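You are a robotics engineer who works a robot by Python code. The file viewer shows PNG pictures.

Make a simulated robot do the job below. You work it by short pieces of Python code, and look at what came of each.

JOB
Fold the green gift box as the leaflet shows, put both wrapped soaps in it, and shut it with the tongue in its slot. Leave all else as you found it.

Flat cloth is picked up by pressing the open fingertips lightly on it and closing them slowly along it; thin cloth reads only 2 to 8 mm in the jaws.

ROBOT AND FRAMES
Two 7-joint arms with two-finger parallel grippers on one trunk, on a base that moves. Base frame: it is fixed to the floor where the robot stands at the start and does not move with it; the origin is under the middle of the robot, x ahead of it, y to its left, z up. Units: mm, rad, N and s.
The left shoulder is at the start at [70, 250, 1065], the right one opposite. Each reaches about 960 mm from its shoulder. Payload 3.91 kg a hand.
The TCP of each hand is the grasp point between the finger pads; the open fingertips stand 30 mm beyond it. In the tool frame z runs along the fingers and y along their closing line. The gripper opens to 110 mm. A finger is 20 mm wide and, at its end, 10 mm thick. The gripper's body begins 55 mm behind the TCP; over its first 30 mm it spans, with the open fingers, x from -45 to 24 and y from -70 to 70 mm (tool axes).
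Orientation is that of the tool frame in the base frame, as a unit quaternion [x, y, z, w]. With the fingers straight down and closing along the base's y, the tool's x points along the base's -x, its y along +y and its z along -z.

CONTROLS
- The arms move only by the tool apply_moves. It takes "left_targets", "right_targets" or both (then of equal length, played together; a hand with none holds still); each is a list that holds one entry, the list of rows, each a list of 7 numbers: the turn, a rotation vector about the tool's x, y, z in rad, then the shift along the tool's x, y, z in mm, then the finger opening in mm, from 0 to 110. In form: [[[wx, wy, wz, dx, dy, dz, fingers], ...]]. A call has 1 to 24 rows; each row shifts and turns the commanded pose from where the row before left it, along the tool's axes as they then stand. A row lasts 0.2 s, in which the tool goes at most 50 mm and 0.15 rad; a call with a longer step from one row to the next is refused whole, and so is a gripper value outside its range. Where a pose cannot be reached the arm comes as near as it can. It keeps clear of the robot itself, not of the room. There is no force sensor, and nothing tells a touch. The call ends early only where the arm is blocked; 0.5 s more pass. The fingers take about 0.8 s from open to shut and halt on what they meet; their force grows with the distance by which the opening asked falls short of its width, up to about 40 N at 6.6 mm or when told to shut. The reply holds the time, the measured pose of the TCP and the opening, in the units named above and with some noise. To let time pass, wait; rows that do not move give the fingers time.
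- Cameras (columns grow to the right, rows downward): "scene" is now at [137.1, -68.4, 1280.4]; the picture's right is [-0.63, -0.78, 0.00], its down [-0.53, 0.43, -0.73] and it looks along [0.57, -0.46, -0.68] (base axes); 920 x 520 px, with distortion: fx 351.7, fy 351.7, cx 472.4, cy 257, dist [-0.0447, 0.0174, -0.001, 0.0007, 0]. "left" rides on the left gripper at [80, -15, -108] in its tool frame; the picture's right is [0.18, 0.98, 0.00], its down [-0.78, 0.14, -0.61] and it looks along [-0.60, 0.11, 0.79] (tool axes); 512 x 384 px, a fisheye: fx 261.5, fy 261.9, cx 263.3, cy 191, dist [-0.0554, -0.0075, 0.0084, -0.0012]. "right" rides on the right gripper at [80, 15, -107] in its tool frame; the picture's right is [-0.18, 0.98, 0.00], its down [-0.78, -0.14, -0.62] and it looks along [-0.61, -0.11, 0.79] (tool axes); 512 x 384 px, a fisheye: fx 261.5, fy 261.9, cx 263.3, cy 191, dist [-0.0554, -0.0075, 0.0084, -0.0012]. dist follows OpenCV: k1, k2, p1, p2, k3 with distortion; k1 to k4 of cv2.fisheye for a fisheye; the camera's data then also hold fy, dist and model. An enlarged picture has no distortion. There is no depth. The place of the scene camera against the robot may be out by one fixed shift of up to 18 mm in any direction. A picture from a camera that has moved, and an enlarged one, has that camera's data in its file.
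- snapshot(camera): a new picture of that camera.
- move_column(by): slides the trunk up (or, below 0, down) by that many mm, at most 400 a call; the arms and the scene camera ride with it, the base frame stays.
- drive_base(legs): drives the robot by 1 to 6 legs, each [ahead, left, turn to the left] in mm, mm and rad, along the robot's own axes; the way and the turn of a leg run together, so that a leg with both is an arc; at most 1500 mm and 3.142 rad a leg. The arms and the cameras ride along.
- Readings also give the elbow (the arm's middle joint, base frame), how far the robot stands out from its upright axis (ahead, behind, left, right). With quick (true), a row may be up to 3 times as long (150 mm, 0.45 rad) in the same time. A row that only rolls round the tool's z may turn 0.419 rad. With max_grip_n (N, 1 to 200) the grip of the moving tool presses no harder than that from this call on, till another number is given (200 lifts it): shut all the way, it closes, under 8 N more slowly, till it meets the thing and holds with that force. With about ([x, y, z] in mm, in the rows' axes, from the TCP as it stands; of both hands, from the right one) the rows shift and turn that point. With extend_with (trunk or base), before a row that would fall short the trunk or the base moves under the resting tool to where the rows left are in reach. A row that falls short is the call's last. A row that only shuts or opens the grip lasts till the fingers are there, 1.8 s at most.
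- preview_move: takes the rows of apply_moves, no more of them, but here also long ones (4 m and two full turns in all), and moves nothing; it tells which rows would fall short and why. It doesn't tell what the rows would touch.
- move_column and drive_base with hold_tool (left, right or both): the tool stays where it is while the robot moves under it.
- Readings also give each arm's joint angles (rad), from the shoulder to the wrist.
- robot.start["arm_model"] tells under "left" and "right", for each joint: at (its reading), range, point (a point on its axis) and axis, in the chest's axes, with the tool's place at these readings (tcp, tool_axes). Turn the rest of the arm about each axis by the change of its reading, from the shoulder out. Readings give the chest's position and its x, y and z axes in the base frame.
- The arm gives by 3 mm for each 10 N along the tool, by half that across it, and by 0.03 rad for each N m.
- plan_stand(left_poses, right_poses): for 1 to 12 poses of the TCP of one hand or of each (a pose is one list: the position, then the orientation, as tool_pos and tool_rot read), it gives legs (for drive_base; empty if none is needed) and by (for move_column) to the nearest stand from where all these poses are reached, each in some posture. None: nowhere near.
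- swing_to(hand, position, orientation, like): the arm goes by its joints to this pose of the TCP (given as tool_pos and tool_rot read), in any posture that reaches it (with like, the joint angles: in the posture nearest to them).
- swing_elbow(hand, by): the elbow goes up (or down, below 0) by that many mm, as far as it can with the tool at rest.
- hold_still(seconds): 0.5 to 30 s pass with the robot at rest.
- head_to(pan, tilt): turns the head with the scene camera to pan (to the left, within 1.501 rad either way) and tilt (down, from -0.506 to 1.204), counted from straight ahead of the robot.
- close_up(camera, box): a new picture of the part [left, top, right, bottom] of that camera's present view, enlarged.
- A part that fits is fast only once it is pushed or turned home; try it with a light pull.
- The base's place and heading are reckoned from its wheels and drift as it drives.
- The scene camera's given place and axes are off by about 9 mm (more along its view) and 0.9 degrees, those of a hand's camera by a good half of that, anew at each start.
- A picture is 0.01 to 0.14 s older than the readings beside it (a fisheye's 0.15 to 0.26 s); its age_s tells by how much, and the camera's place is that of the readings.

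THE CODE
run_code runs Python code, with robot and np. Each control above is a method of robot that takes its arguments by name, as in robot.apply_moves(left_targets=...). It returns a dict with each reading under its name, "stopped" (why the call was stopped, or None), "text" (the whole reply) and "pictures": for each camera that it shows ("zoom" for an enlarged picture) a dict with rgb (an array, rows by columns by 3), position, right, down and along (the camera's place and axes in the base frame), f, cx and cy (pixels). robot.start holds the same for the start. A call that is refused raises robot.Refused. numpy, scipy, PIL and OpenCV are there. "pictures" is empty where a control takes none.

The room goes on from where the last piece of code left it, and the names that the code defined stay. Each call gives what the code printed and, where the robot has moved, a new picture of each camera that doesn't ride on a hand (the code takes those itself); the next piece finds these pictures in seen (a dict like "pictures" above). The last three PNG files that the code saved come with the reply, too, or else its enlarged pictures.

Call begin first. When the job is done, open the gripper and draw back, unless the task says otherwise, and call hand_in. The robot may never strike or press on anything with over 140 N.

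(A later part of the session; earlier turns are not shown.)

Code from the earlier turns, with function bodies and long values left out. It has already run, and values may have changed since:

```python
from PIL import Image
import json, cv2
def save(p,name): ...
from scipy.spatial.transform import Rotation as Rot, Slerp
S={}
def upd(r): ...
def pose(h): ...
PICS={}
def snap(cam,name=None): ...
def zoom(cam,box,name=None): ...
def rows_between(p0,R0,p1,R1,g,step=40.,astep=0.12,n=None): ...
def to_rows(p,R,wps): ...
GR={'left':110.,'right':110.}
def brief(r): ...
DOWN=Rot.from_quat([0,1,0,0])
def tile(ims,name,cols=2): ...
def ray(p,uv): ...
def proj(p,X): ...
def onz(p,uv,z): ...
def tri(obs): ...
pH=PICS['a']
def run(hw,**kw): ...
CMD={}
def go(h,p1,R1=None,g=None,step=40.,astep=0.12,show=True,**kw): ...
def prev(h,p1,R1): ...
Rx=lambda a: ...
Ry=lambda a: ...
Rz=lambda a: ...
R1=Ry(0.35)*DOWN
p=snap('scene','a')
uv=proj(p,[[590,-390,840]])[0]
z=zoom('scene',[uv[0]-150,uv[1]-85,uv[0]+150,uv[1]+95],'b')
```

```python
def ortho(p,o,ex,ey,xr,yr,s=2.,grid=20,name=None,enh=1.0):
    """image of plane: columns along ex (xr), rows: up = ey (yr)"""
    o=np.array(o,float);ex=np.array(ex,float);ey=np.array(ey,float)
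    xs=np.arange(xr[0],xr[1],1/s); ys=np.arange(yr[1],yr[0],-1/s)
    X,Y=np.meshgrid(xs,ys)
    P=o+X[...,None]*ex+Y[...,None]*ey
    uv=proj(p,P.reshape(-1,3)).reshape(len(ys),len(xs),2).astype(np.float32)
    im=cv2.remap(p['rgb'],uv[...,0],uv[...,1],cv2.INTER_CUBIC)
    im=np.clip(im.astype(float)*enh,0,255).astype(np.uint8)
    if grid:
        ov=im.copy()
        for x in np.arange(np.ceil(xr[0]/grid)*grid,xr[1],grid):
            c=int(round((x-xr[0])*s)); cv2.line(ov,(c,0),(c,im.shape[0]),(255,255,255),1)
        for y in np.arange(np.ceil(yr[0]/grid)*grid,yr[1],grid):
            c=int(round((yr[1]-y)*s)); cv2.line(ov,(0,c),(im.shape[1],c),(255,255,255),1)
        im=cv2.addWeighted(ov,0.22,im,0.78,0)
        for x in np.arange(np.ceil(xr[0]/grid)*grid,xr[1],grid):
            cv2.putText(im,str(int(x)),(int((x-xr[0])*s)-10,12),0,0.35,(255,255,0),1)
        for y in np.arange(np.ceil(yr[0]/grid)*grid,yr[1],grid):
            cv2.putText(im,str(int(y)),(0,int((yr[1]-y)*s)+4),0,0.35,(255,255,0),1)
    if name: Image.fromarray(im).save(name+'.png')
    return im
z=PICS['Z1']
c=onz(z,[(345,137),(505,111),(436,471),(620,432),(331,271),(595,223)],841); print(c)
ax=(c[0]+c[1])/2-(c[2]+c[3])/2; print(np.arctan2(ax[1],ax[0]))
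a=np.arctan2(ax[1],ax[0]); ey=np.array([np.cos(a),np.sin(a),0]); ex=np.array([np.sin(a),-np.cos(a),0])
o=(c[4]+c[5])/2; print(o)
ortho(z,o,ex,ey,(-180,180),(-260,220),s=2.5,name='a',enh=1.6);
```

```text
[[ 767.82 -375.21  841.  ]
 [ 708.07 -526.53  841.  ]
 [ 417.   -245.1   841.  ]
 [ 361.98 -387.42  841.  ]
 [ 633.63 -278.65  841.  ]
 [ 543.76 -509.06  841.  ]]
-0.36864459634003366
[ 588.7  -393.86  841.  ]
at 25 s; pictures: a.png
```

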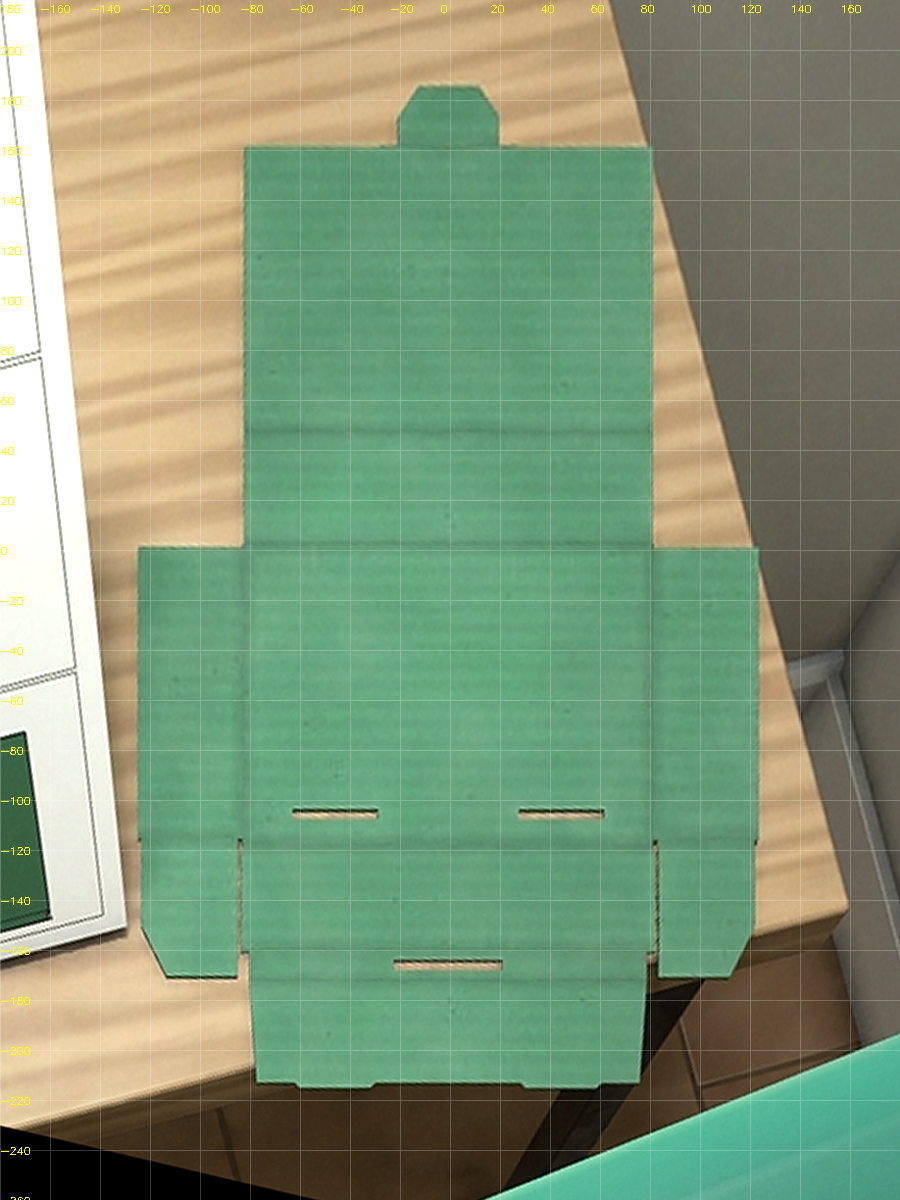

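```python
AM=robot.start['arm_model']
def chest():
    return np.array(S['chest position'],float), np.array(S['chest axes'],float).T
def fk(h,q,ch=None):
    m=AM[h]; R=np.eye(3); t=np.zeros(3); pts=[]; axs=[]
    for i in range(7):
        a=np.array(m['axis'][i]); a=a/np.linalg.norm(a); c=np.array(m['point'][i])
        pts.append(R@c+t); axs.append(R@a)
        Ri=Rot.from_rotvec(a*(q[i]-m['at'][i])).as_matrix()
        t=R@(c-Ri@c)+t; R=R@Ri
    tcp=R@np.array(m['tcp'])+t; T=R@np.array(m['tool_axes']).T
    cp,cR=ch if ch is not None else chest()
    return cR@tcp+cp, Rot.from_matrix(cR@T), np.array(pts)@cR.T+cp, np.array(axs)@cR.T
for h in('left','right'):
    t,R,pts,_=fk(h,S[h+'_joint angles']); print(t,pose(h)[0],(R*pose(h)[1].inv()).magnitude(),pts[3],S[h+'_elbow'])
go('left',[480,120,1300],DOWN)
upd(robot.head_to(pan=-1.5,tilt=0.6)); snap('scene','a'); snap('right','b')
```

```text
[ 693.76  -67.95 1292.08] [ 698.3  -70.1 1289.5] 0.006698532982672729 [ 456.18  168.23 1440.05] [454.8, 171.0, 1443.0]
[ 204.12 -660.02 1281.72] [ 208.1 -661.9 1281. ] 0.006920711365170011 [ 444.9  -383.68 1420.89] [443.8, -383.8, 1423.6]
left at [ 476.3  119.3 1299.6] err [-3.7 -0.7 -0.4] aerr [ 0.  0. -0.] open 110.0 t 28.0
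at 30 s; pictures: scene, a.png, b.png
```

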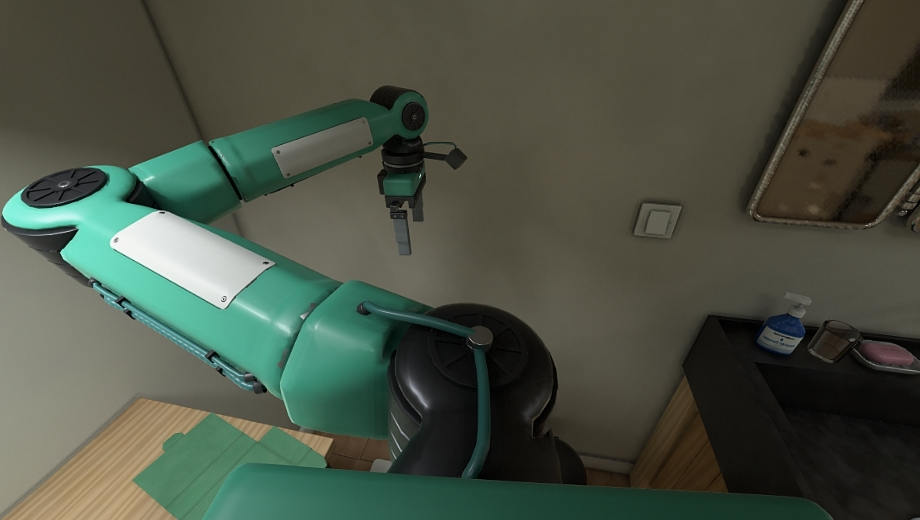

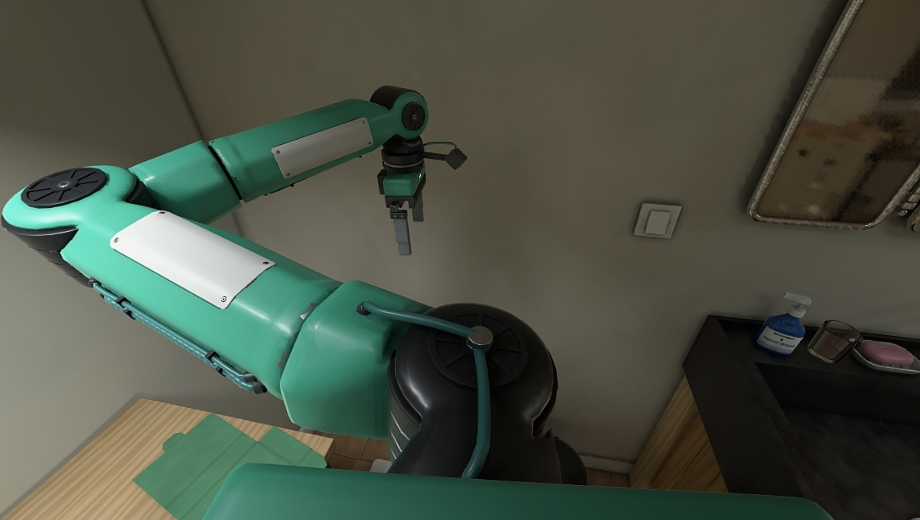

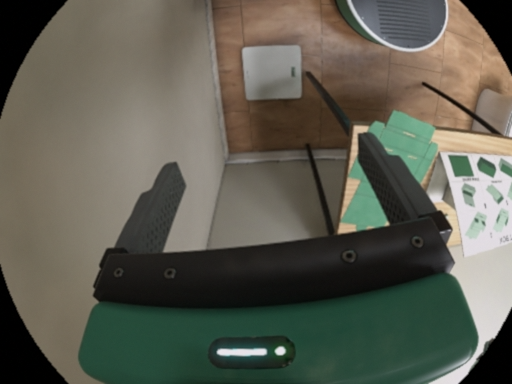

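```python
p=PICS['a']; q=PICS['b']
for zz in (800,860,920): print(zz,onz(p,[(709,316),(683,365),(728,490)],zz))
print('baseboard',onz(p,[(590,468),(630,473)],0))
print('right cam wall',onz(q,[(214,0),(222,100),(229,161),(310,159)],0))
print('base',onz(q,[(338,0),(400,50),(447,10)],250))
Rr=Ry(0.7)*DOWN
go('right',[250,-560,1300],Rr)
snap('right','b')
```

```text
800 [[-649.06 -990.6   800.  ]
 [-480.76 -783.15  800.  ]
 [-442.51 -462.21  800.  ]]
860 [[-595.31 -924.58  860.  ]
 [-439.7  -732.76  860.  ]
 [-404.33 -436.01  860.  ]]
920 [[-541.56 -858.56  920.  ]
 [-398.63 -682.38  920.  ]
 [-366.15 -409.82  920.  ]]
baseboard [[-395.82 -863.73    0.  ]
 [-563.52 -853.68    0.  ]]
right cam wall [[  -56.6   -866.       0.  ]
 [  523.21  -948.47     0.  ]
 [  921.63 -1004.3      0.  ]
 [  995.14  -503.02     0.  ]]
base [[  51.71 -311.54  250.  ]
 [ 292.72  -25.95  250.  ]
 [  35.11  304.3   250.  ]]
right at [ 247.7 -559.3 1301.4] err [-2.3  0.7  1.4] aerr [-0.01 -0.    0.  ] open 110.0 t 32.0
at 32 s; pictures: scene, b.png
```

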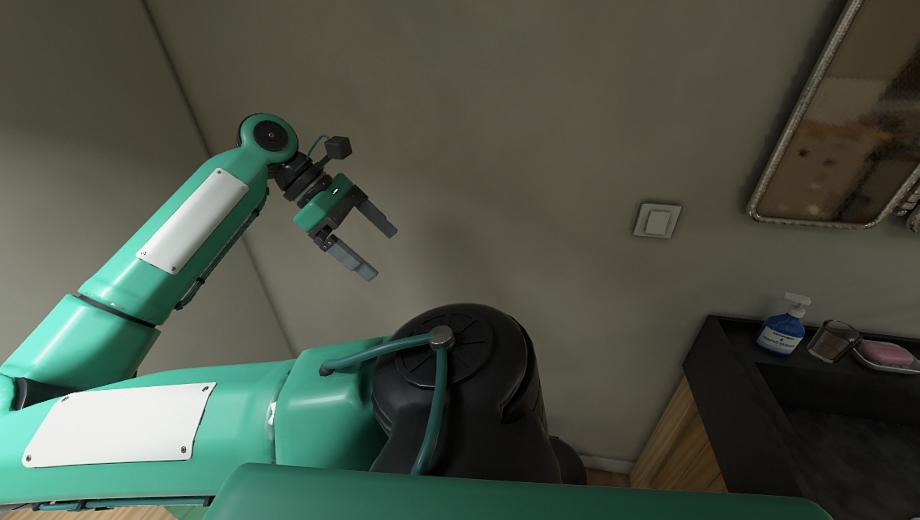

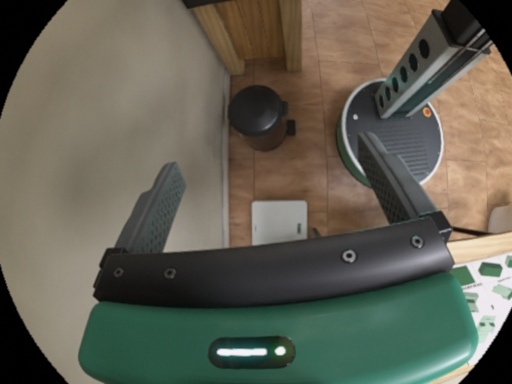

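```python
q=PICS['b']
T0=np.array([394,-491,0.]); TA=-0.116
Tv=np.array([np.cos(TA),np.sin(TA),0]); Tu=np.array([np.sin(TA),-np.cos(TA),0]); EZ=np.array([0,0,1.])
def toT(X):
    X=np.array(X,float)-T0
    return np.stack([X@Tu,X@Tv,X[...,2]],-1)
def frT(u,v,z): return T0+u*Tu+v*Tv+z*EZ
print('vanity',toT(onz(q,[(301,70),(230,75)],0)))
print('pedal',toT(onz(q,[(295,121),(295,135)],30)))
print('scale',toT(onz(q,[(306,201),(253,201)],20)))
print('wall',toT(onz(q,[(228,100),(228,220)],0)))
print('robot',toT([0,0,0]))
ortho(q,T0,Tu,Tv,(-900,500),(-1200,200),s=0.6,grid=100,name='a',enh=1.2);
```

```text
vanity [[  -5.76 -893.98    0.  ]
 [ 432.71 -892.54    0.  ]]
pedal [[  50.73 -550.95   30.  ]
 [  54.54 -469.78   30.  ]]
scale [[   6.58 -107.82   20.  ]
 [ 295.56 -114.02   20.  ]]
wall [[ 441.5  -718.43    0.  ]
 [ 445.14   -8.46    0.  ]]
robot [-442.1  -448.18    0.  ]
at 32 s; pictures: a.png
```

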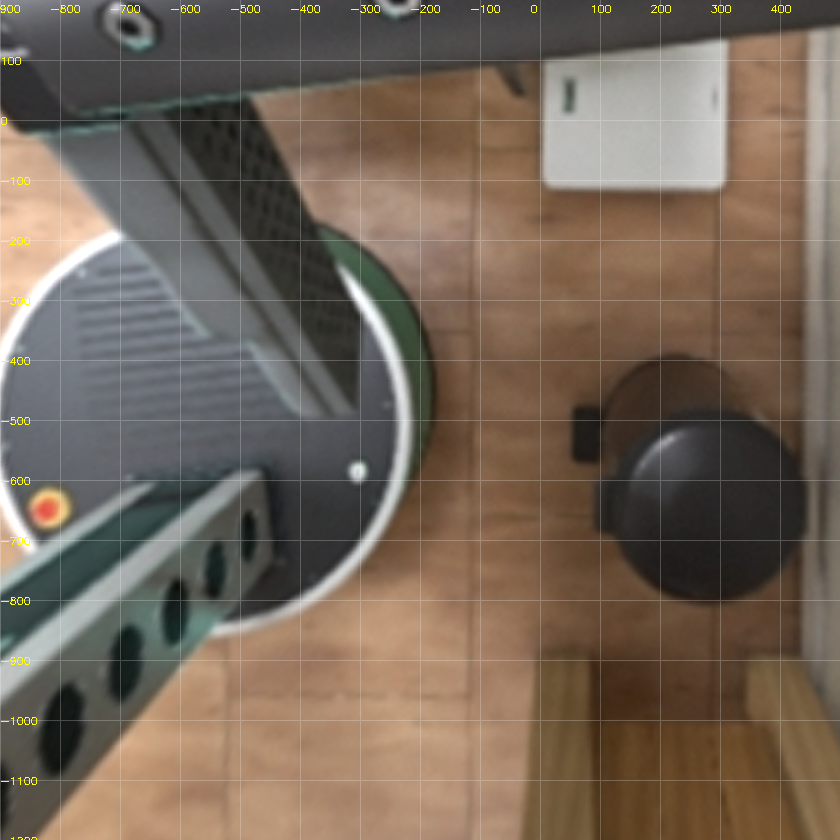

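```python
from scipy.optimize import least_squares
def ik(h,pos,R,q0,ch=None,w=2.0):
    lo=np.array(AM[h]['range'])[:,0]+0.02; hi=np.array(AM[h]['range'])[:,1]-0.02
    q0=np.array(q0,float)
    def f(q):
        t,Q,_,_=fk(h,q,ch)
        return np.r_[t-pos,(Q*R.inv()).as_rotvec()*300,(q-q0)*w]
    s=least_squares(f,np.clip(q0,lo+1e-3,hi-1e-3),bounds=(lo,hi))
    e=f(s.x); return s.x,np.linalg.norm(e[:3]),np.linalg.norm(e[3:6])/300
print(S['left_joint angles'],S['right_joint angles'],S['chest position'])
ql=np.array(S['left_joint angles'])
t,R,pts,_=fk('right',ql); print(t,R.as_quat(),pts)
q,e,ea=ik('right',np.array([520,-230,1330.]),DOWN,ql); print(q,e,ea,fk('right',q)[2])
```

```text
[1.974, 0.656, -1.681, 2.035, -1.23, 1.555, -1.787] [1.361, -0.075, 1.157, 2.051, 0.935, 1.698, 1.025] [5.4, -0.4, 1363.3]
[ 472.31 -119.51 1301.24] [-0.  1. -0.  0.] [[  71.4  -173.   1363.92]
 [  71.41 -248.6  1364.01]
 [ 158.88 -321.72 1401.4 ]
 [ 375.04 -476.65 1491.43]
 [ 418.37 -364.73 1495.97]
 [ 471.34 -118.77 1491.25]
 [ 471.6  -119.03 1436.25]]
[ 2.    0.87 -1.69  1.92 -1.24  1.67 -2.09] 0.005239465614598102 1.5268356087624926e-05 [[  71.4  -173.   1363.92]
 [  71.41 -248.6  1364.01]
 [ 142.22 -339.93 1396.25]
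 [ 322.2  -540.26 1475.7 ]
 [ 396.45 -447.7  1494.26]
 [ 520.01 -229.99 1520.  ]
 [ 519.97 -230.03 1465.  ]]
at 32 s; pictures: none, as the robot has not moved
```

```python
go('left',[430,260,1320],DOWN)
upd(robot.head_to(pan=-0.4,tilt=0.5))
try:
    r=upd(robot.swing_to(hand='right',position=[500,-280,1380],orientation=[0,1,0,0],like=[float(x) for x in q])); brief(r); print(S['right_joint angles'])
except robot.Refused as e: print(e)
```

```text
left at [ 429.3  260.  1321.8] err [-0.7  0.   1.8] aerr [-0.    0.    0.01] open 110.0 t 33.9
it found no way there; nothing moved
at 36 s; pictures: scene
```

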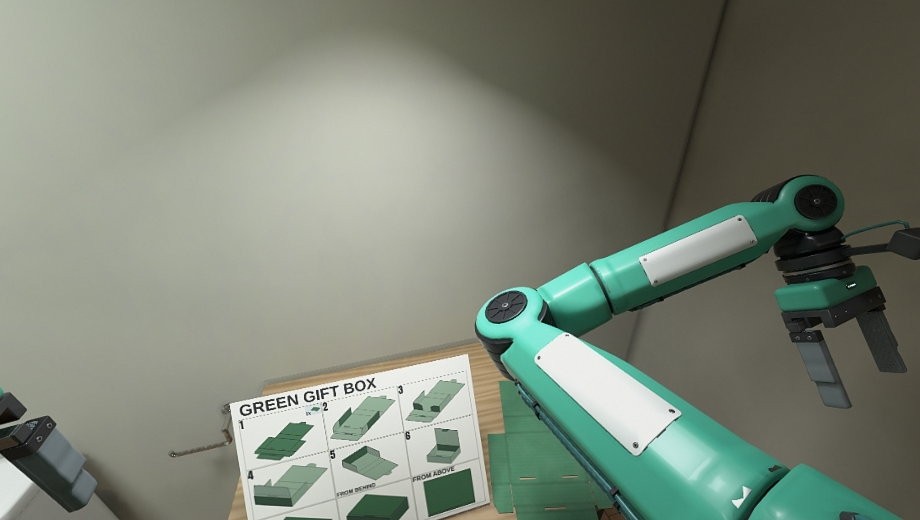

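```python
q0=np.array(S['right_joint angles']); print(q0)
qt,e,ea=ik('right',np.array([520,-280,1330.]),DOWN,ql); print(qt)
qm=np.array([1.1,0.15,0,1.3,0,1.2,-0.4])
path=[q0+(qm-q0)*s for s in np.linspace(0,1,5)]+[qm+(qt-qm)*s for s in np.linspace(0,1,5)[1:]]
for qq in path:
    t,R,pts,_=fk('right',qq); print(qq,'tcp',t,'z',R.apply([0,0,1]),'elb',pts[3],'wr',pts[5])
```

```text
[ 1.36 -0.07  1.16  2.05  0.94  1.7   1.03]
[ 2.    0.97 -1.7   1.92 -1.26  1.7  -2.19]
[ 1.36 -0.07  1.16  2.05  0.94  1.7   1.03] tcp [ 245.74 -557.12 1304.07] z [-0.64 -0.01 -0.77] elb [ 464.21 -236.33 1290.18] wr [ 366.89 -556.03 1450.44]
[ 1.3  -0.02  0.87  1.86  0.7   1.57  0.67] tcp [ 279.1  -581.73 1437.35] z [-0.87 -0.26 -0.42] elb [ 459.75 -255.83 1269.46] wr [ 444.55 -531.84 1516.34]
[1.23 0.04 0.58 1.67 0.47 1.45 0.31] tcp [ 355.5  -542.82 1567.45] z [-0.93 -0.36  0.1 ] elb [ 453.07 -274.04 1248.25] wr [ 532.08 -475.03 1549.44]
[ 1.17  0.09  0.29  1.49  0.23  1.32 -0.04] tcp [ 473.55 -441.21 1647.37] z [-0.77 -0.22  0.6 ] elb [ 444.09 -291.28 1226.47] wr [ 620.26 -399.69 1533.99]
[ 1.1   0.15  0.    1.3   0.    1.2  -0.4 ] tcp [ 613.22 -301.96 1633.96] z [-0.43  0.12  0.89] elb [ 432.63 -307.98 1204.21] wr [ 695.92 -325.11 1464.47]
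[ 1.33  0.36 -0.42  1.45 -0.32  1.33 -0.85] tcp [ 512.87 -126.54 1654.41] z [-0.62  0.7   0.35] elb [ 442.02 -379.52 1291.75] wr [ 630.6  -259.82 1587.49]
[ 1.55  0.56 -0.85  1.61 -0.63  1.45 -1.3 ] tcp [ 490.5   -60.94 1542.53] z [-0.45  0.81 -0.37] elb [ 417.94 -447.95 1372.23] wr [ 575.62 -215.18 1613.7 ]
[ 1.78  0.77 -1.27  1.76 -0.95  1.58 -1.74] tcp [ 516.11 -130.73 1416.77] z [-0.15  0.48 -0.86] elb [ 364.98 -511.4  1433.26] wr [ 545.13 -222.86 1580.39]
[ 2.    0.97 -1.7   1.92 -1.26  1.7  -2.19] tcp [ 520.   -279.99 1330.  ] z [ 0. -0. -1.] elb [ 291.97 -566.89 1464.87] wr [ 520.01 -279.99 1520.  ]
at 36 s; pictures: none, as the robot has not moved
```

```python
def swing(h,qq):
    t,R,_,_=fk(h,qq)
    r=upd(robot.swing_to(hand=h,position=[float(x) for x in t],orientation=[float(x) for x in R.as_quat()],like=[float(x) for x in qq]))
    print(r['stopped'],S[h+'_joint angles'],S[h+'_elbow'],S[h+'_tool_pos'])
try:
    for i in (2,4,6,8): swing('right',path[i])
except robot.Refused as e: print(e)
```

```text
None [1.497, -0.229, 0.963, 1.682, 0.059, 1.337, 0.698] [464.1, -174.5, 1344.6] [355.9, -543.1, 1567.7]
it found no way there; nothing moved
at 38 s; pictures: scene
```

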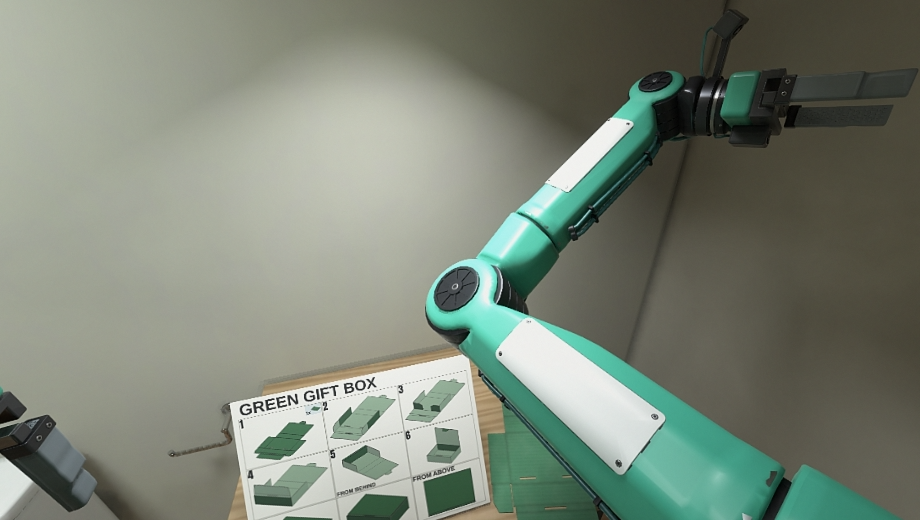

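```python
def st(h): print(h,'q',S[h+'_joint angles'],'elbow',S[h+'_elbow'],'tcp',S[h+'_tool_pos'])
r=upd(robot.swing_elbow(hand='right',by=-120)); print(r['text'][:300]); st('right')
t,R,_,_=fk('right',path[4])
prev('right',t,R)
```

```text
time: 39.5
left_tool_pos: [428.7, 258.4, 1319.6]
left_tool_rot: [-0.003, 1.0, -0.001, -0.001]
left_opening: 110.0
left_joint angles: [2.044, 1.052, -1.665, 2.204, -1.194, 1.686, -1.974]
left_elbow: [263.5, 585.5, 1461.3]
right_tool_pos: [355.3, -543.7, 1567.0]
right_tool_rot: [0.216, -0.637, 0.03, 0
right q [1.155, 0.169, 0.438, 1.689, 0.616, 1.524, 0.168] elbow [437.3, -323.0, 1221.3] tcp [355.3, -543.7, 1567.0]
every row is in reach
at 40 s; pictures: scene
```

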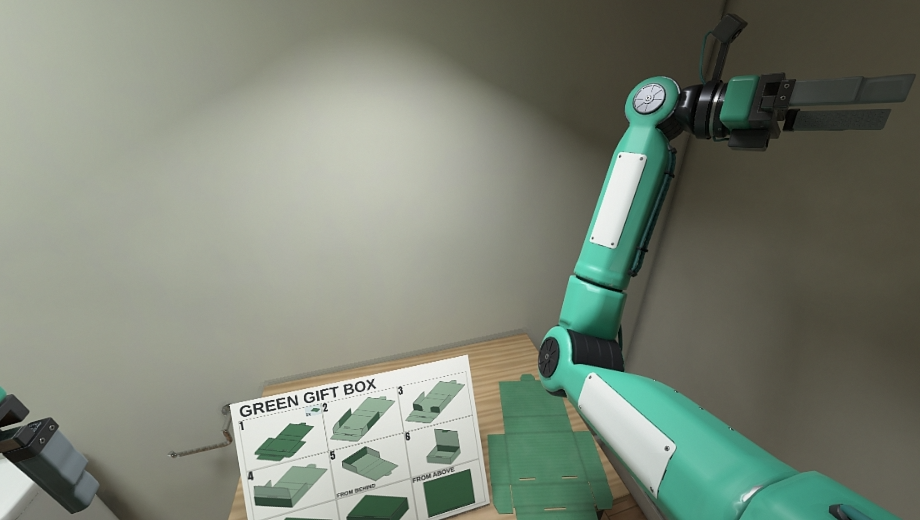

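```python
for i in (3,4,5):
    t,R,_,_=fk('right',path[i]); go('right',t,R); st('right')
```

```text
right at [ 474.5 -439.1 1648.5] err [0.45 1.95 0.86] aerr [ 0. -0.  0.] open 110.0 t 41.0
right q [1.157, 0.131, 0.237, 1.499, 0.29, 1.33, -0.093] elbow [439.9, -305.7, 1225.8] tcp [474.5, -439.1, 1648.5]
right at [ 614.9 -302.5 1633.7] err [ 0.94 -0.79  0.08] aerr [ 0. -0. -0.] open 110.0 t 42.9
right q [1.098, 0.115, 0.049, 1.314, -0.063, 1.194, -0.361] elbow [432.8, -297.2, 1202.7] tcp [614.9, -302.5, 1633.7]
right at [ 511.2 -126.6 1654.6] err [-2.32 -0.02  0.41] aerr [ 0.01  0.01 -0.  ] open 110.0 t 45.4
right q [1.267, 0.195, -0.204, 1.477, -0.546, 1.382, -0.67] elbow [453.8, -320.8, 1268.2] tcp [511.2, -126.6, 1654.6]
at 45 s; pictures: scene
```

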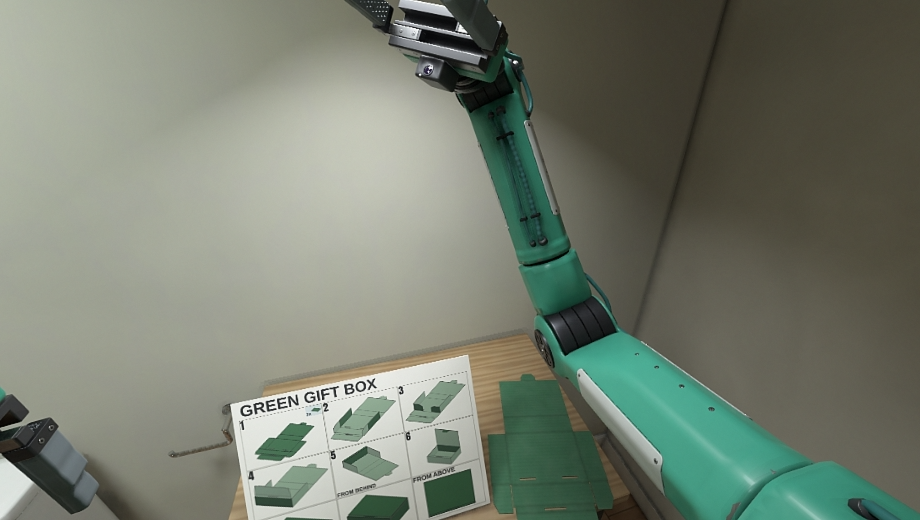

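```python
r=upd(robot.swing_elbow(hand='right',by=50)); st('right')
for i in (6,7,8):
    t,R,_,_=fk('right',path[i]); go('right',t,R); st('right')
```

```text
right q [1.403, 0.473, -0.609, 1.47, -0.126, 1.274, -0.981] elbow [429.5, -423.9, 1317.0] tcp [512.5, -127.5, 1654.1]
right at [ 491.3  -60.8 1537.6] err [0.21 0.52 0.2 ] aerr [ 0.  0. -0.] open 110.0 t 48.6
right q [1.525, 0.538, -0.796, 1.616, -0.67, 1.47, -1.257] elbow [422.4, -441.2, 1358.0] tcp [491.3, -60.8, 1537.6]
right at [ 516.  -131.2 1413.2] err [0.68 0.02 1.24] aerr [-0.    0.   -0.01] open 110.0 t 51.2
right q [1.562, 0.677, -0.941, 1.766, -1.084, 1.761, -1.614] elbow [392.3, -486.9, 1362.8] tcp [516.0, -131.2, 1413.2]
right at [ 520.  -280.2 1320.7] err [ 0.31 -0.51  0.4 ] aerr [-0. -0.  0.] open 110.0 t 52.8
right q [1.719, 0.967, -1.344, 1.934, -1.367, 1.864, -2.143] elbow [306.3, -567.1, 1404.6] tcp [520.0, -280.2, 1320.7]
at 53 s; pictures: scene
```

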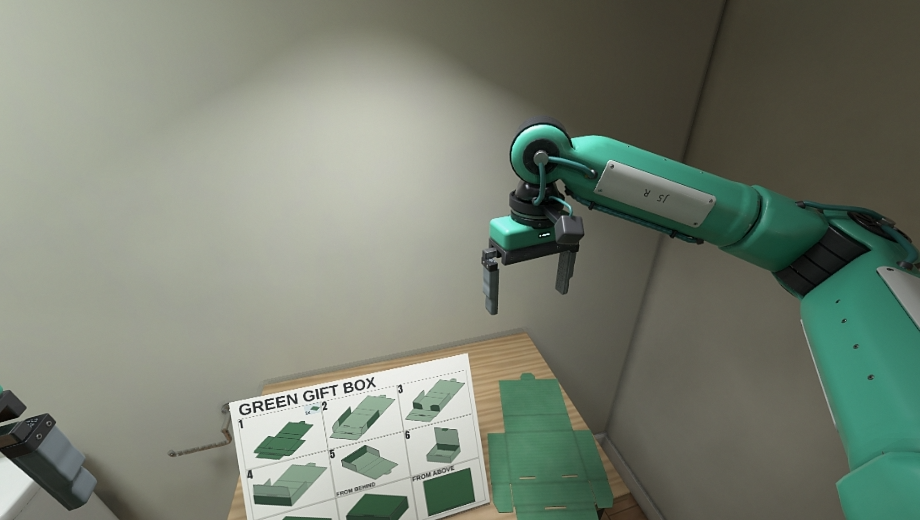

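```python
def zoom_at(X,half,name=None,cam='scene',asp=None):
    p=snap(cam); uv=proj(p,[X])[0]
    d=np.linalg.norm(np.array(X)-p['position']); hp=half/d*p['f']
    W,H=p['rgb'].shape[1],p['rgb'].shape[0]
    a=asp if asp else (W/H if cam=='scene' else 1)
    box=[max(0,uv[0]-hp*a),max(0,uv[1]-hp),min(W,uv[0]+hp*a),min(H,uv[1]+hp)]
    return zoom(cam,box,name)
upd(robot.head_to(pan=0,tilt=0.2))
go('right',[560,-20,1440],DOWN,g=20)
t,R=pose('right'); z=zoom_at(t+[0,0,85],140)
i1=ortho(z,t,-R.apply([0,1,0]),-R.apply([0,0,1]),(-130,130),(-50,240),s=2.5,enh=1.5)
go('right',[560,-20,1440],Rz(np.pi/2)*DOWN,g=20)
t,R=pose('right'); z=zoom_at(t+[0,0,85],140)
i2=ortho(z,t,R.apply([1,0,0]),-R.apply([0,0,1]),(-130,130),(-50,240),s=2.5,enh=1.5)
tile([i1,i2],'a'); st('right')
```

```text
right at [ 558.7  -20.9 1440.3] err [-1.3 -0.9  0.3] aerr [ 0. -0.  0.] open 20.0 t 56.2
right at [ 561.   -19.9 1439.8] err [ 1.   0.1 -0.2] aerr [-0.   -0.   -0.41] open 20.0 t 58.9
right q [1.822, 0.265, -1.208, 1.477, -1.356, 2.007, -3.0] elbow [449.0, -336.9, 1469.2] tcp [561.0, -19.9, 1439.8]
at 59 s; pictures: scene, a.png
```

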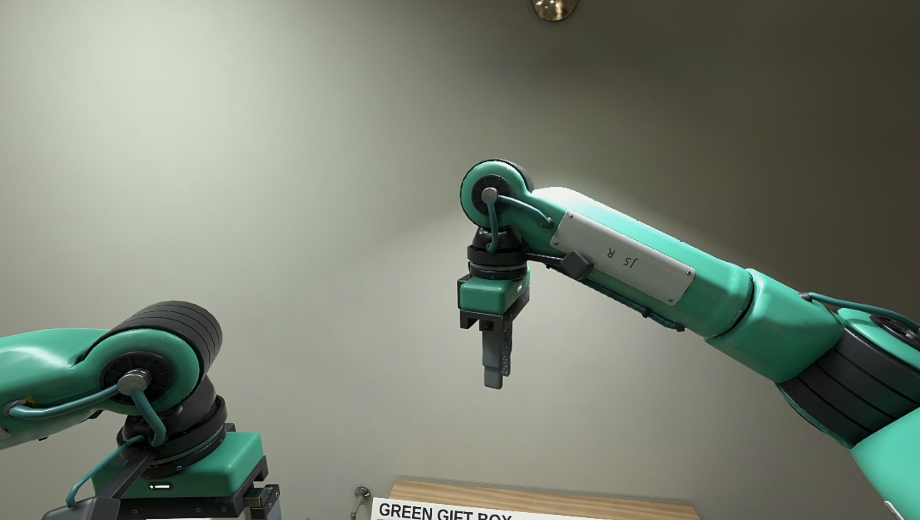

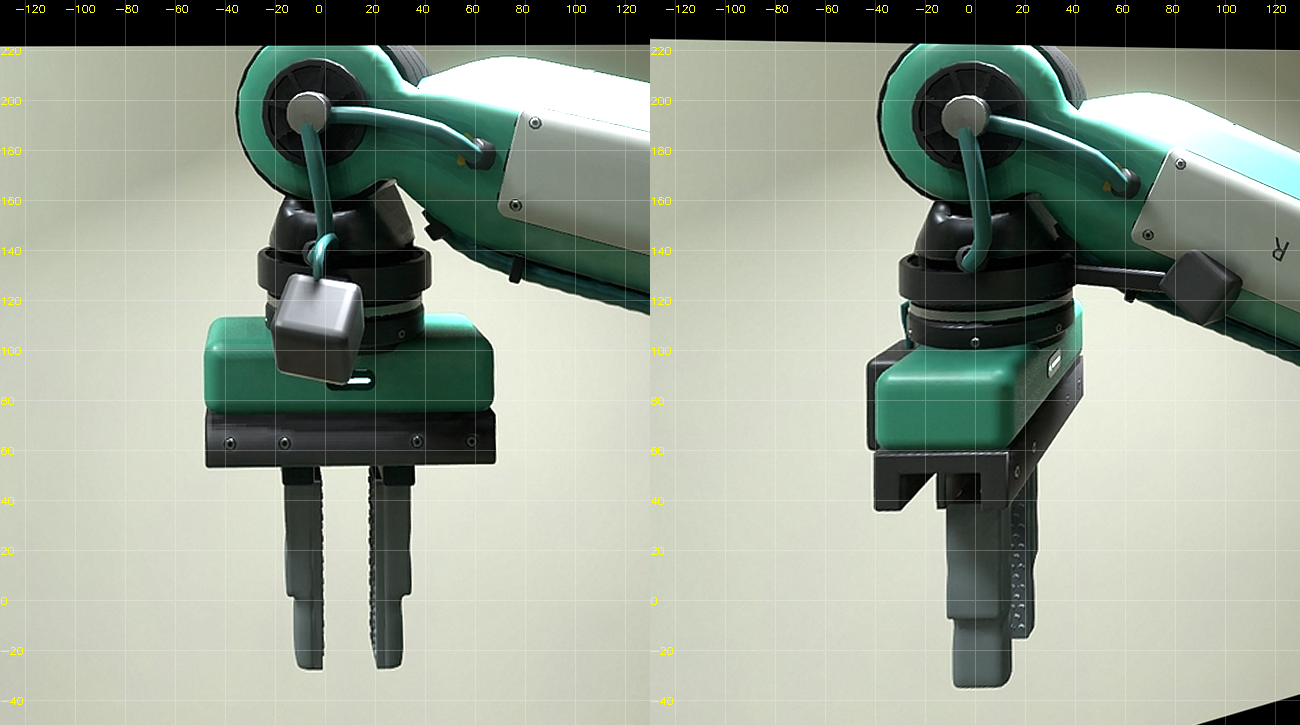

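```python
go('right',[480,-200,1330],DOWN,g=110)
tg=frT(-300,-510,0); print(tg,S['robot x, y, heading'])
x,y,hd=S['robot x, y, heading']
d=tg[:2]-[x,y]
r=upd(robot.drive_base(legs=[[float(d[0]),float(d[1]),0],[0,0,-0.32]])); brief(r); print(S['robot x, y, heading'],S['stands out'])
upd(robot.head_to(pan=-0.1,tilt=0.9)); snap('scene','a'); snap('right','b')
```

```text
right at [ 478.9 -199.1 1329. ] err [-1.1  0.9 -1. ] aerr [ 0.    0.   -0.01] open 109.5 t 61.5
[ -77.85 -133.99    0.  ] [-0.0, -1.2, 0.003]
t=64.1 stopped=None
 left: [411.8, -22.8, 1320.9] q=[0.158, 0.987, -0.001, -0.001] open=110.0 elbow=[355.3, 342.9, 1460.3]
 right: [311.0, -470.7, 1329.4] q=[0.164, 0.986, 0.002, -0.001] open=109.5 elbow=[67.5, -748.7, 1457.1]
[-78.0, -130.5, -0.32] [528.0, 290.0, 659.0, 606.0]
at 66 s; pictures: scene, a.png, b.png
```

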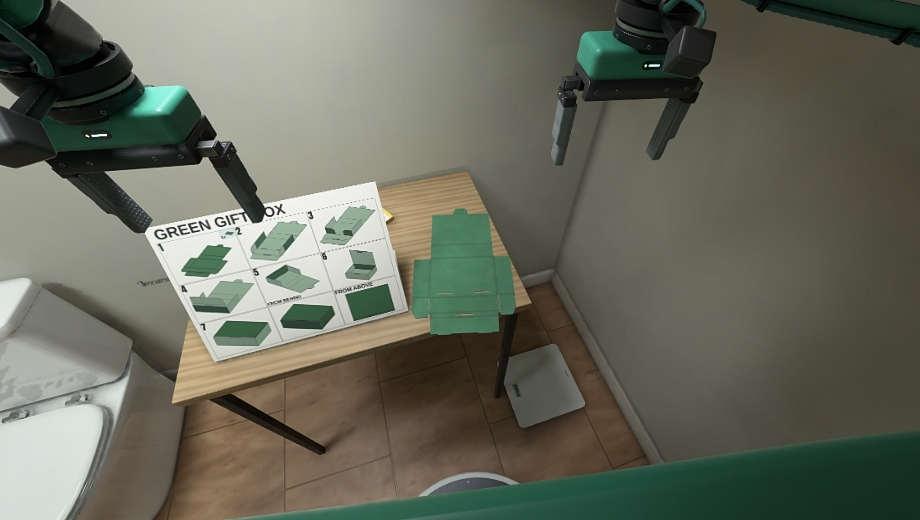

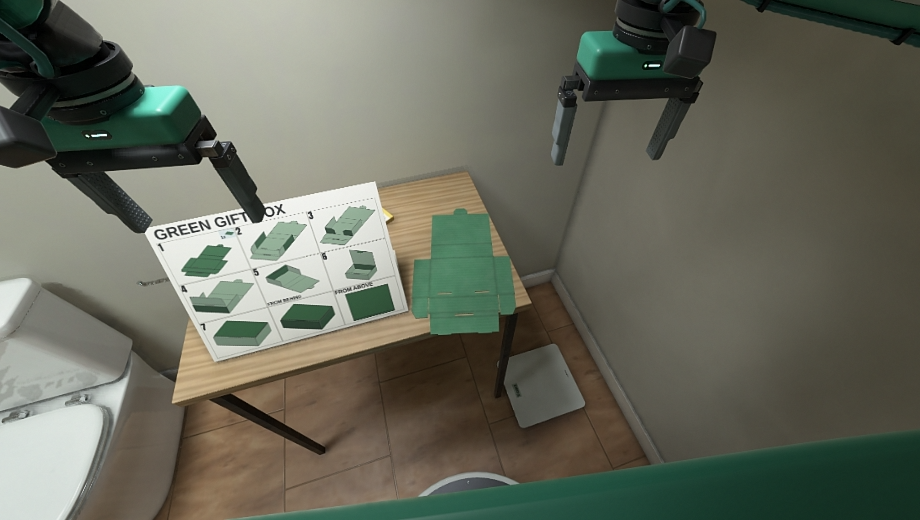

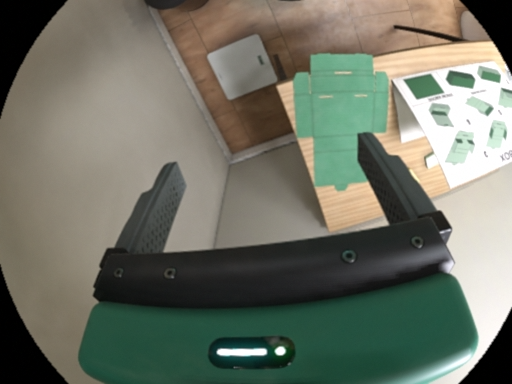

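```python
go('left',[330,60,1320],Rz(-0.32)*DOWN)
r=upd(robot.move_column(by=-150)); brief(r)
upd(robot.head_to(pan=-0.1,tilt=0.85))
z=zoom_at([560,-385,841],170,'a'); PICS['Z2']=z
```

```text
left at [ 328.    59.6 1320.3] err [-2.  -0.4  0.3] aerr [-0.    0.    0.01] open 110.0 t 67.3
t=69.8 stopped=None
 left: [327.8, 61.3, 1171.3] q=[0.157, 0.988, -0.001, -0.001] open=110.0 elbow=[276.6, 420.7, 1275.2]
 right: [310.8, -472.2, 1179.9] q=[0.162, 0.987, 0.001, 0.0] open=109.5 elbow=[65.7, -747.7, 1309.9]
at 71 s; pictures: scene, a.png
```

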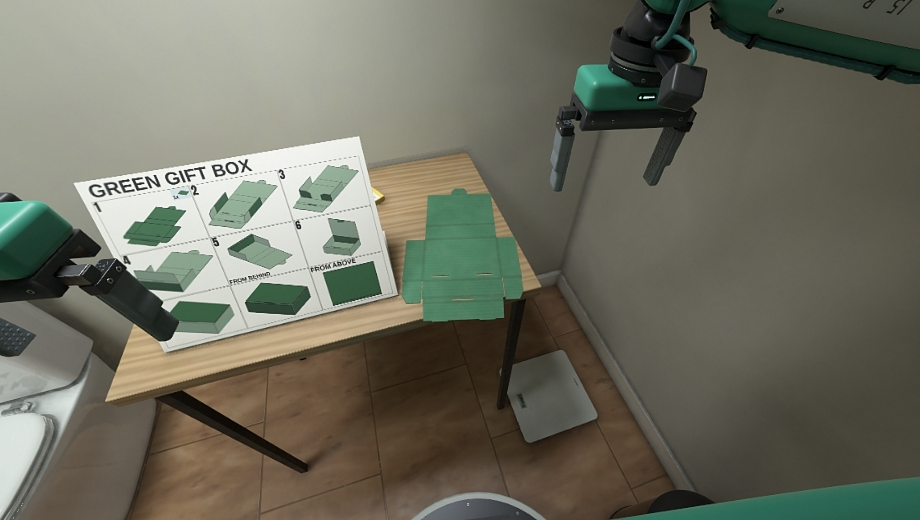

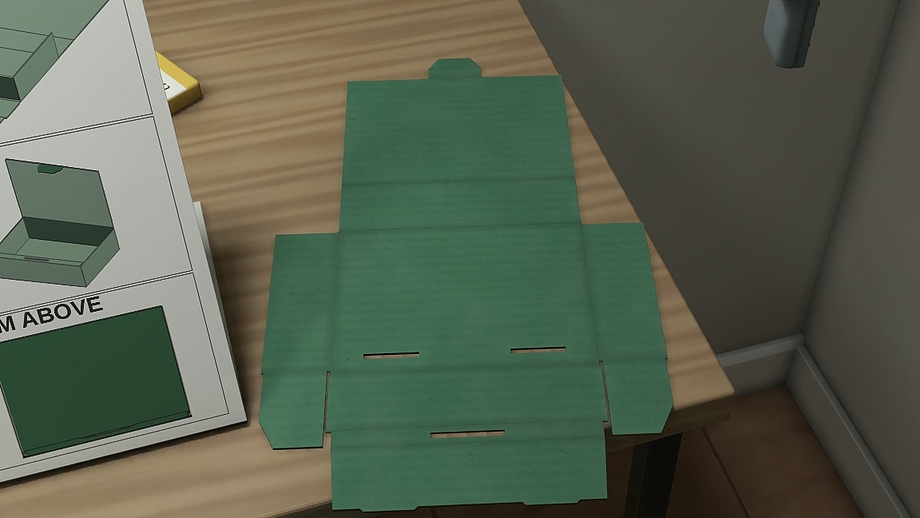

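```python
def shot(cam,X=None,half=None,name=None,box=None):
    r=robot.snapshot(camera=cam); p=r['pictures'][cam]; base=p
    if X is not None or box is not None:
        if box is None:
            uv=proj(cal(p,cam,base),[X])[0]
            d=np.linalg.norm(np.array(X)-p['position']); hp=half/d*p['f']
            W,H=p['rgb'].shape[1],p['rgb'].shape[0]
            a=(W/H if cam=='scene' else 1)
            box=[max(0,uv[0]-hp*a),max(0,uv[1]-hp),min(W,uv[0]+hp*a),min(H,uv[1]+hp)]
        p=robot.close_up(camera=cam,box=[int(round(b)) for b in box])['pictures']['zoom']
    p=dict(p); p['cam']=cam; p['baseR']=np.stack([base['right'],base['down'],base['along']],1); p['S']=dict(S)
    p['raw']={k:p[k] for k in('position','right','down','along')}
    p=cal(p,cam,base)
    if name: save(p,name+'.png'); PICS[name]=p
    return p
CAL={'scene':np.zeros(6),'left':np.zeros(6),'right':np.zeros(6)}
def cal(p,cam=None,base=None,c=None):
    cam=cam or p['cam']
    B=p['baseR'] if 'baseR' in p else np.stack([base['right'],base['down'],base['along']],1)
    raw=p.get('raw',p); c=CAL[cam] if c is None else c
    dR=Rot.from_rotvec(B@c[:3]).as_matrix()
    o=dict(p); o['position']=raw['position']+B@c[3:6]
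    for k in('right','down','along'): o[k]=dR@raw[k]
    return o
BC=np.array([560,-385,841.])
VIEWS=[]
def hand_R(yaw,pitch=0,roll=0): return Rz(TA+yaw)*Rx(roll)*Ry(pitch)*DOWN
for (u,v,z,yaw,pit,rol) in [(-100,110,1080,-0.25,0.3,0),(-100,130,960,-0.25,0.3,0),(-20,90,980,0.6,0.2,0),(20,120,1000,0.3,0.1,-0.4),(-150,60,1000,-0.9,0.1,0),(-110,20,950,-0.2,-0.2,0),(-90,160,1020,-0.2,0.5,0)]:
    go('right',frT(u,v,z),hand_R(yaw,pit,rol)); robot.hold_still(seconds=0.5); st('right')
    VIEWS.append(shot('right',box=[120,0,400,250]))
tile([v['rgb'] for v in VIEWS],'a',4)
print({k:v for k,v in VIEWS[0].items() if k not in('rgb','S')})
```

```text
right at [ 516.8 -405.9 1079.3] err [ 1.97 -1.5  -0.7 ] aerr [0. 0. 0.] open 109.5 t 73.2
right q [1.686, 0.302, -1.632, 1.19, -1.213, 1.761, -2.187] elbow [239.0, -609.3, 1254.8] tcp [516.8, -405.9, 1079.3]
right at [ 534.3 -406.3  962.5] err [-0.4   0.42  2.5 ] aerr [ 0. -0. -0.] open 109.5 t 75.1
right q [1.527, 0.253, -1.689, 1.094, -1.321, 1.623, -2.265] elbow [253.3, -590.2, 1198.3] tcp [534.3, -406.3, 962.5]
right at [ 486.1 -481.3  978.2] err [ 0.39  0.25 -1.8 ] aerr [-0.    0.   -0.01] open 109.5 t 77.7
right q [1.581, 0.463, -1.71, 1.403, -1.513, 1.637, -3.004] elbow [206.6, -660.3, 1211.6] tcp [486.1, -481.3, 978.2]
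right at [ 510.4 -524.5 1001.3] err [-0.48  0.25  1.3 ] aerr [-0.  0.  0.] open 109.5 t 80.2
right q [1.669, 0.438, -1.817, 1.433, -1.763, 1.658, -2.641] elbow [207.9, -649.9, 1244.8] tcp [510.4, -524.5, 1001.3]
right at [ 469.9 -349.   999.5] err [-1.06 -0.05 -0.5 ] aerr [ 0. -0.  0.] open 109.5 t 83.5
right q [1.534, 0.389, -1.58, 1.59, -1.515, 1.515, -1.251] elbow [223.6, -640.1, 1199.7] tcp [469.9, -349.0, 999.5]
right at [ 427.6 -384.3  949.1] err [ 1.   -0.25 -0.9 ] aerr [-0.  0. -0.] open 109.5 t 85.9
right q [1.545, 0.524, -1.745, 1.883, -1.854, 1.361, -1.737] elbow [190.6, -679.4, 1203.7] tcp [427.6, -384.3, 949.1]
right at [ 561.8 -420.5 1021. ] err [-1.54 -0.38  1.  ] aerr [ 0.01 -0.    0.  ] open 109.5 t 88.1
right q [1.555, 0.089, -1.623, 0.689, -1.244, 1.927, -2.505] elbow [281.9, -533.0, 1204.6] tcp [561.8, -420.5, 1021.0]
{'position': array([ 481.3, -377.5, 1205.1]), 'right': array([ 0.51,  0.86, -0.05]), 'down': array([ 0.81, -0.46,  0.36]), 'along': array([ 0.28, -0.22, -0.93]), 'f': 307.0, 'cx': 264.4, 'cy': 391.5, 'age_s': 0.177, 'cam': 'right', 'baseR': array([[ 0.51,  0.81,  0.28],
       [ 0.86, -0.46, -0.22],
       [-0.05,  0.36, -0.93]]), 'raw': {'position': array([ 481.3, -377.5, 1205.1]), 'right': array([ 0.51,  0.86, -0.05]), 'down': array([ 0.81, -0.46,  0.36]), 'along': array([ 0.28, -0.22, -0.93])}}
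at 89 s; pictures: scene
```

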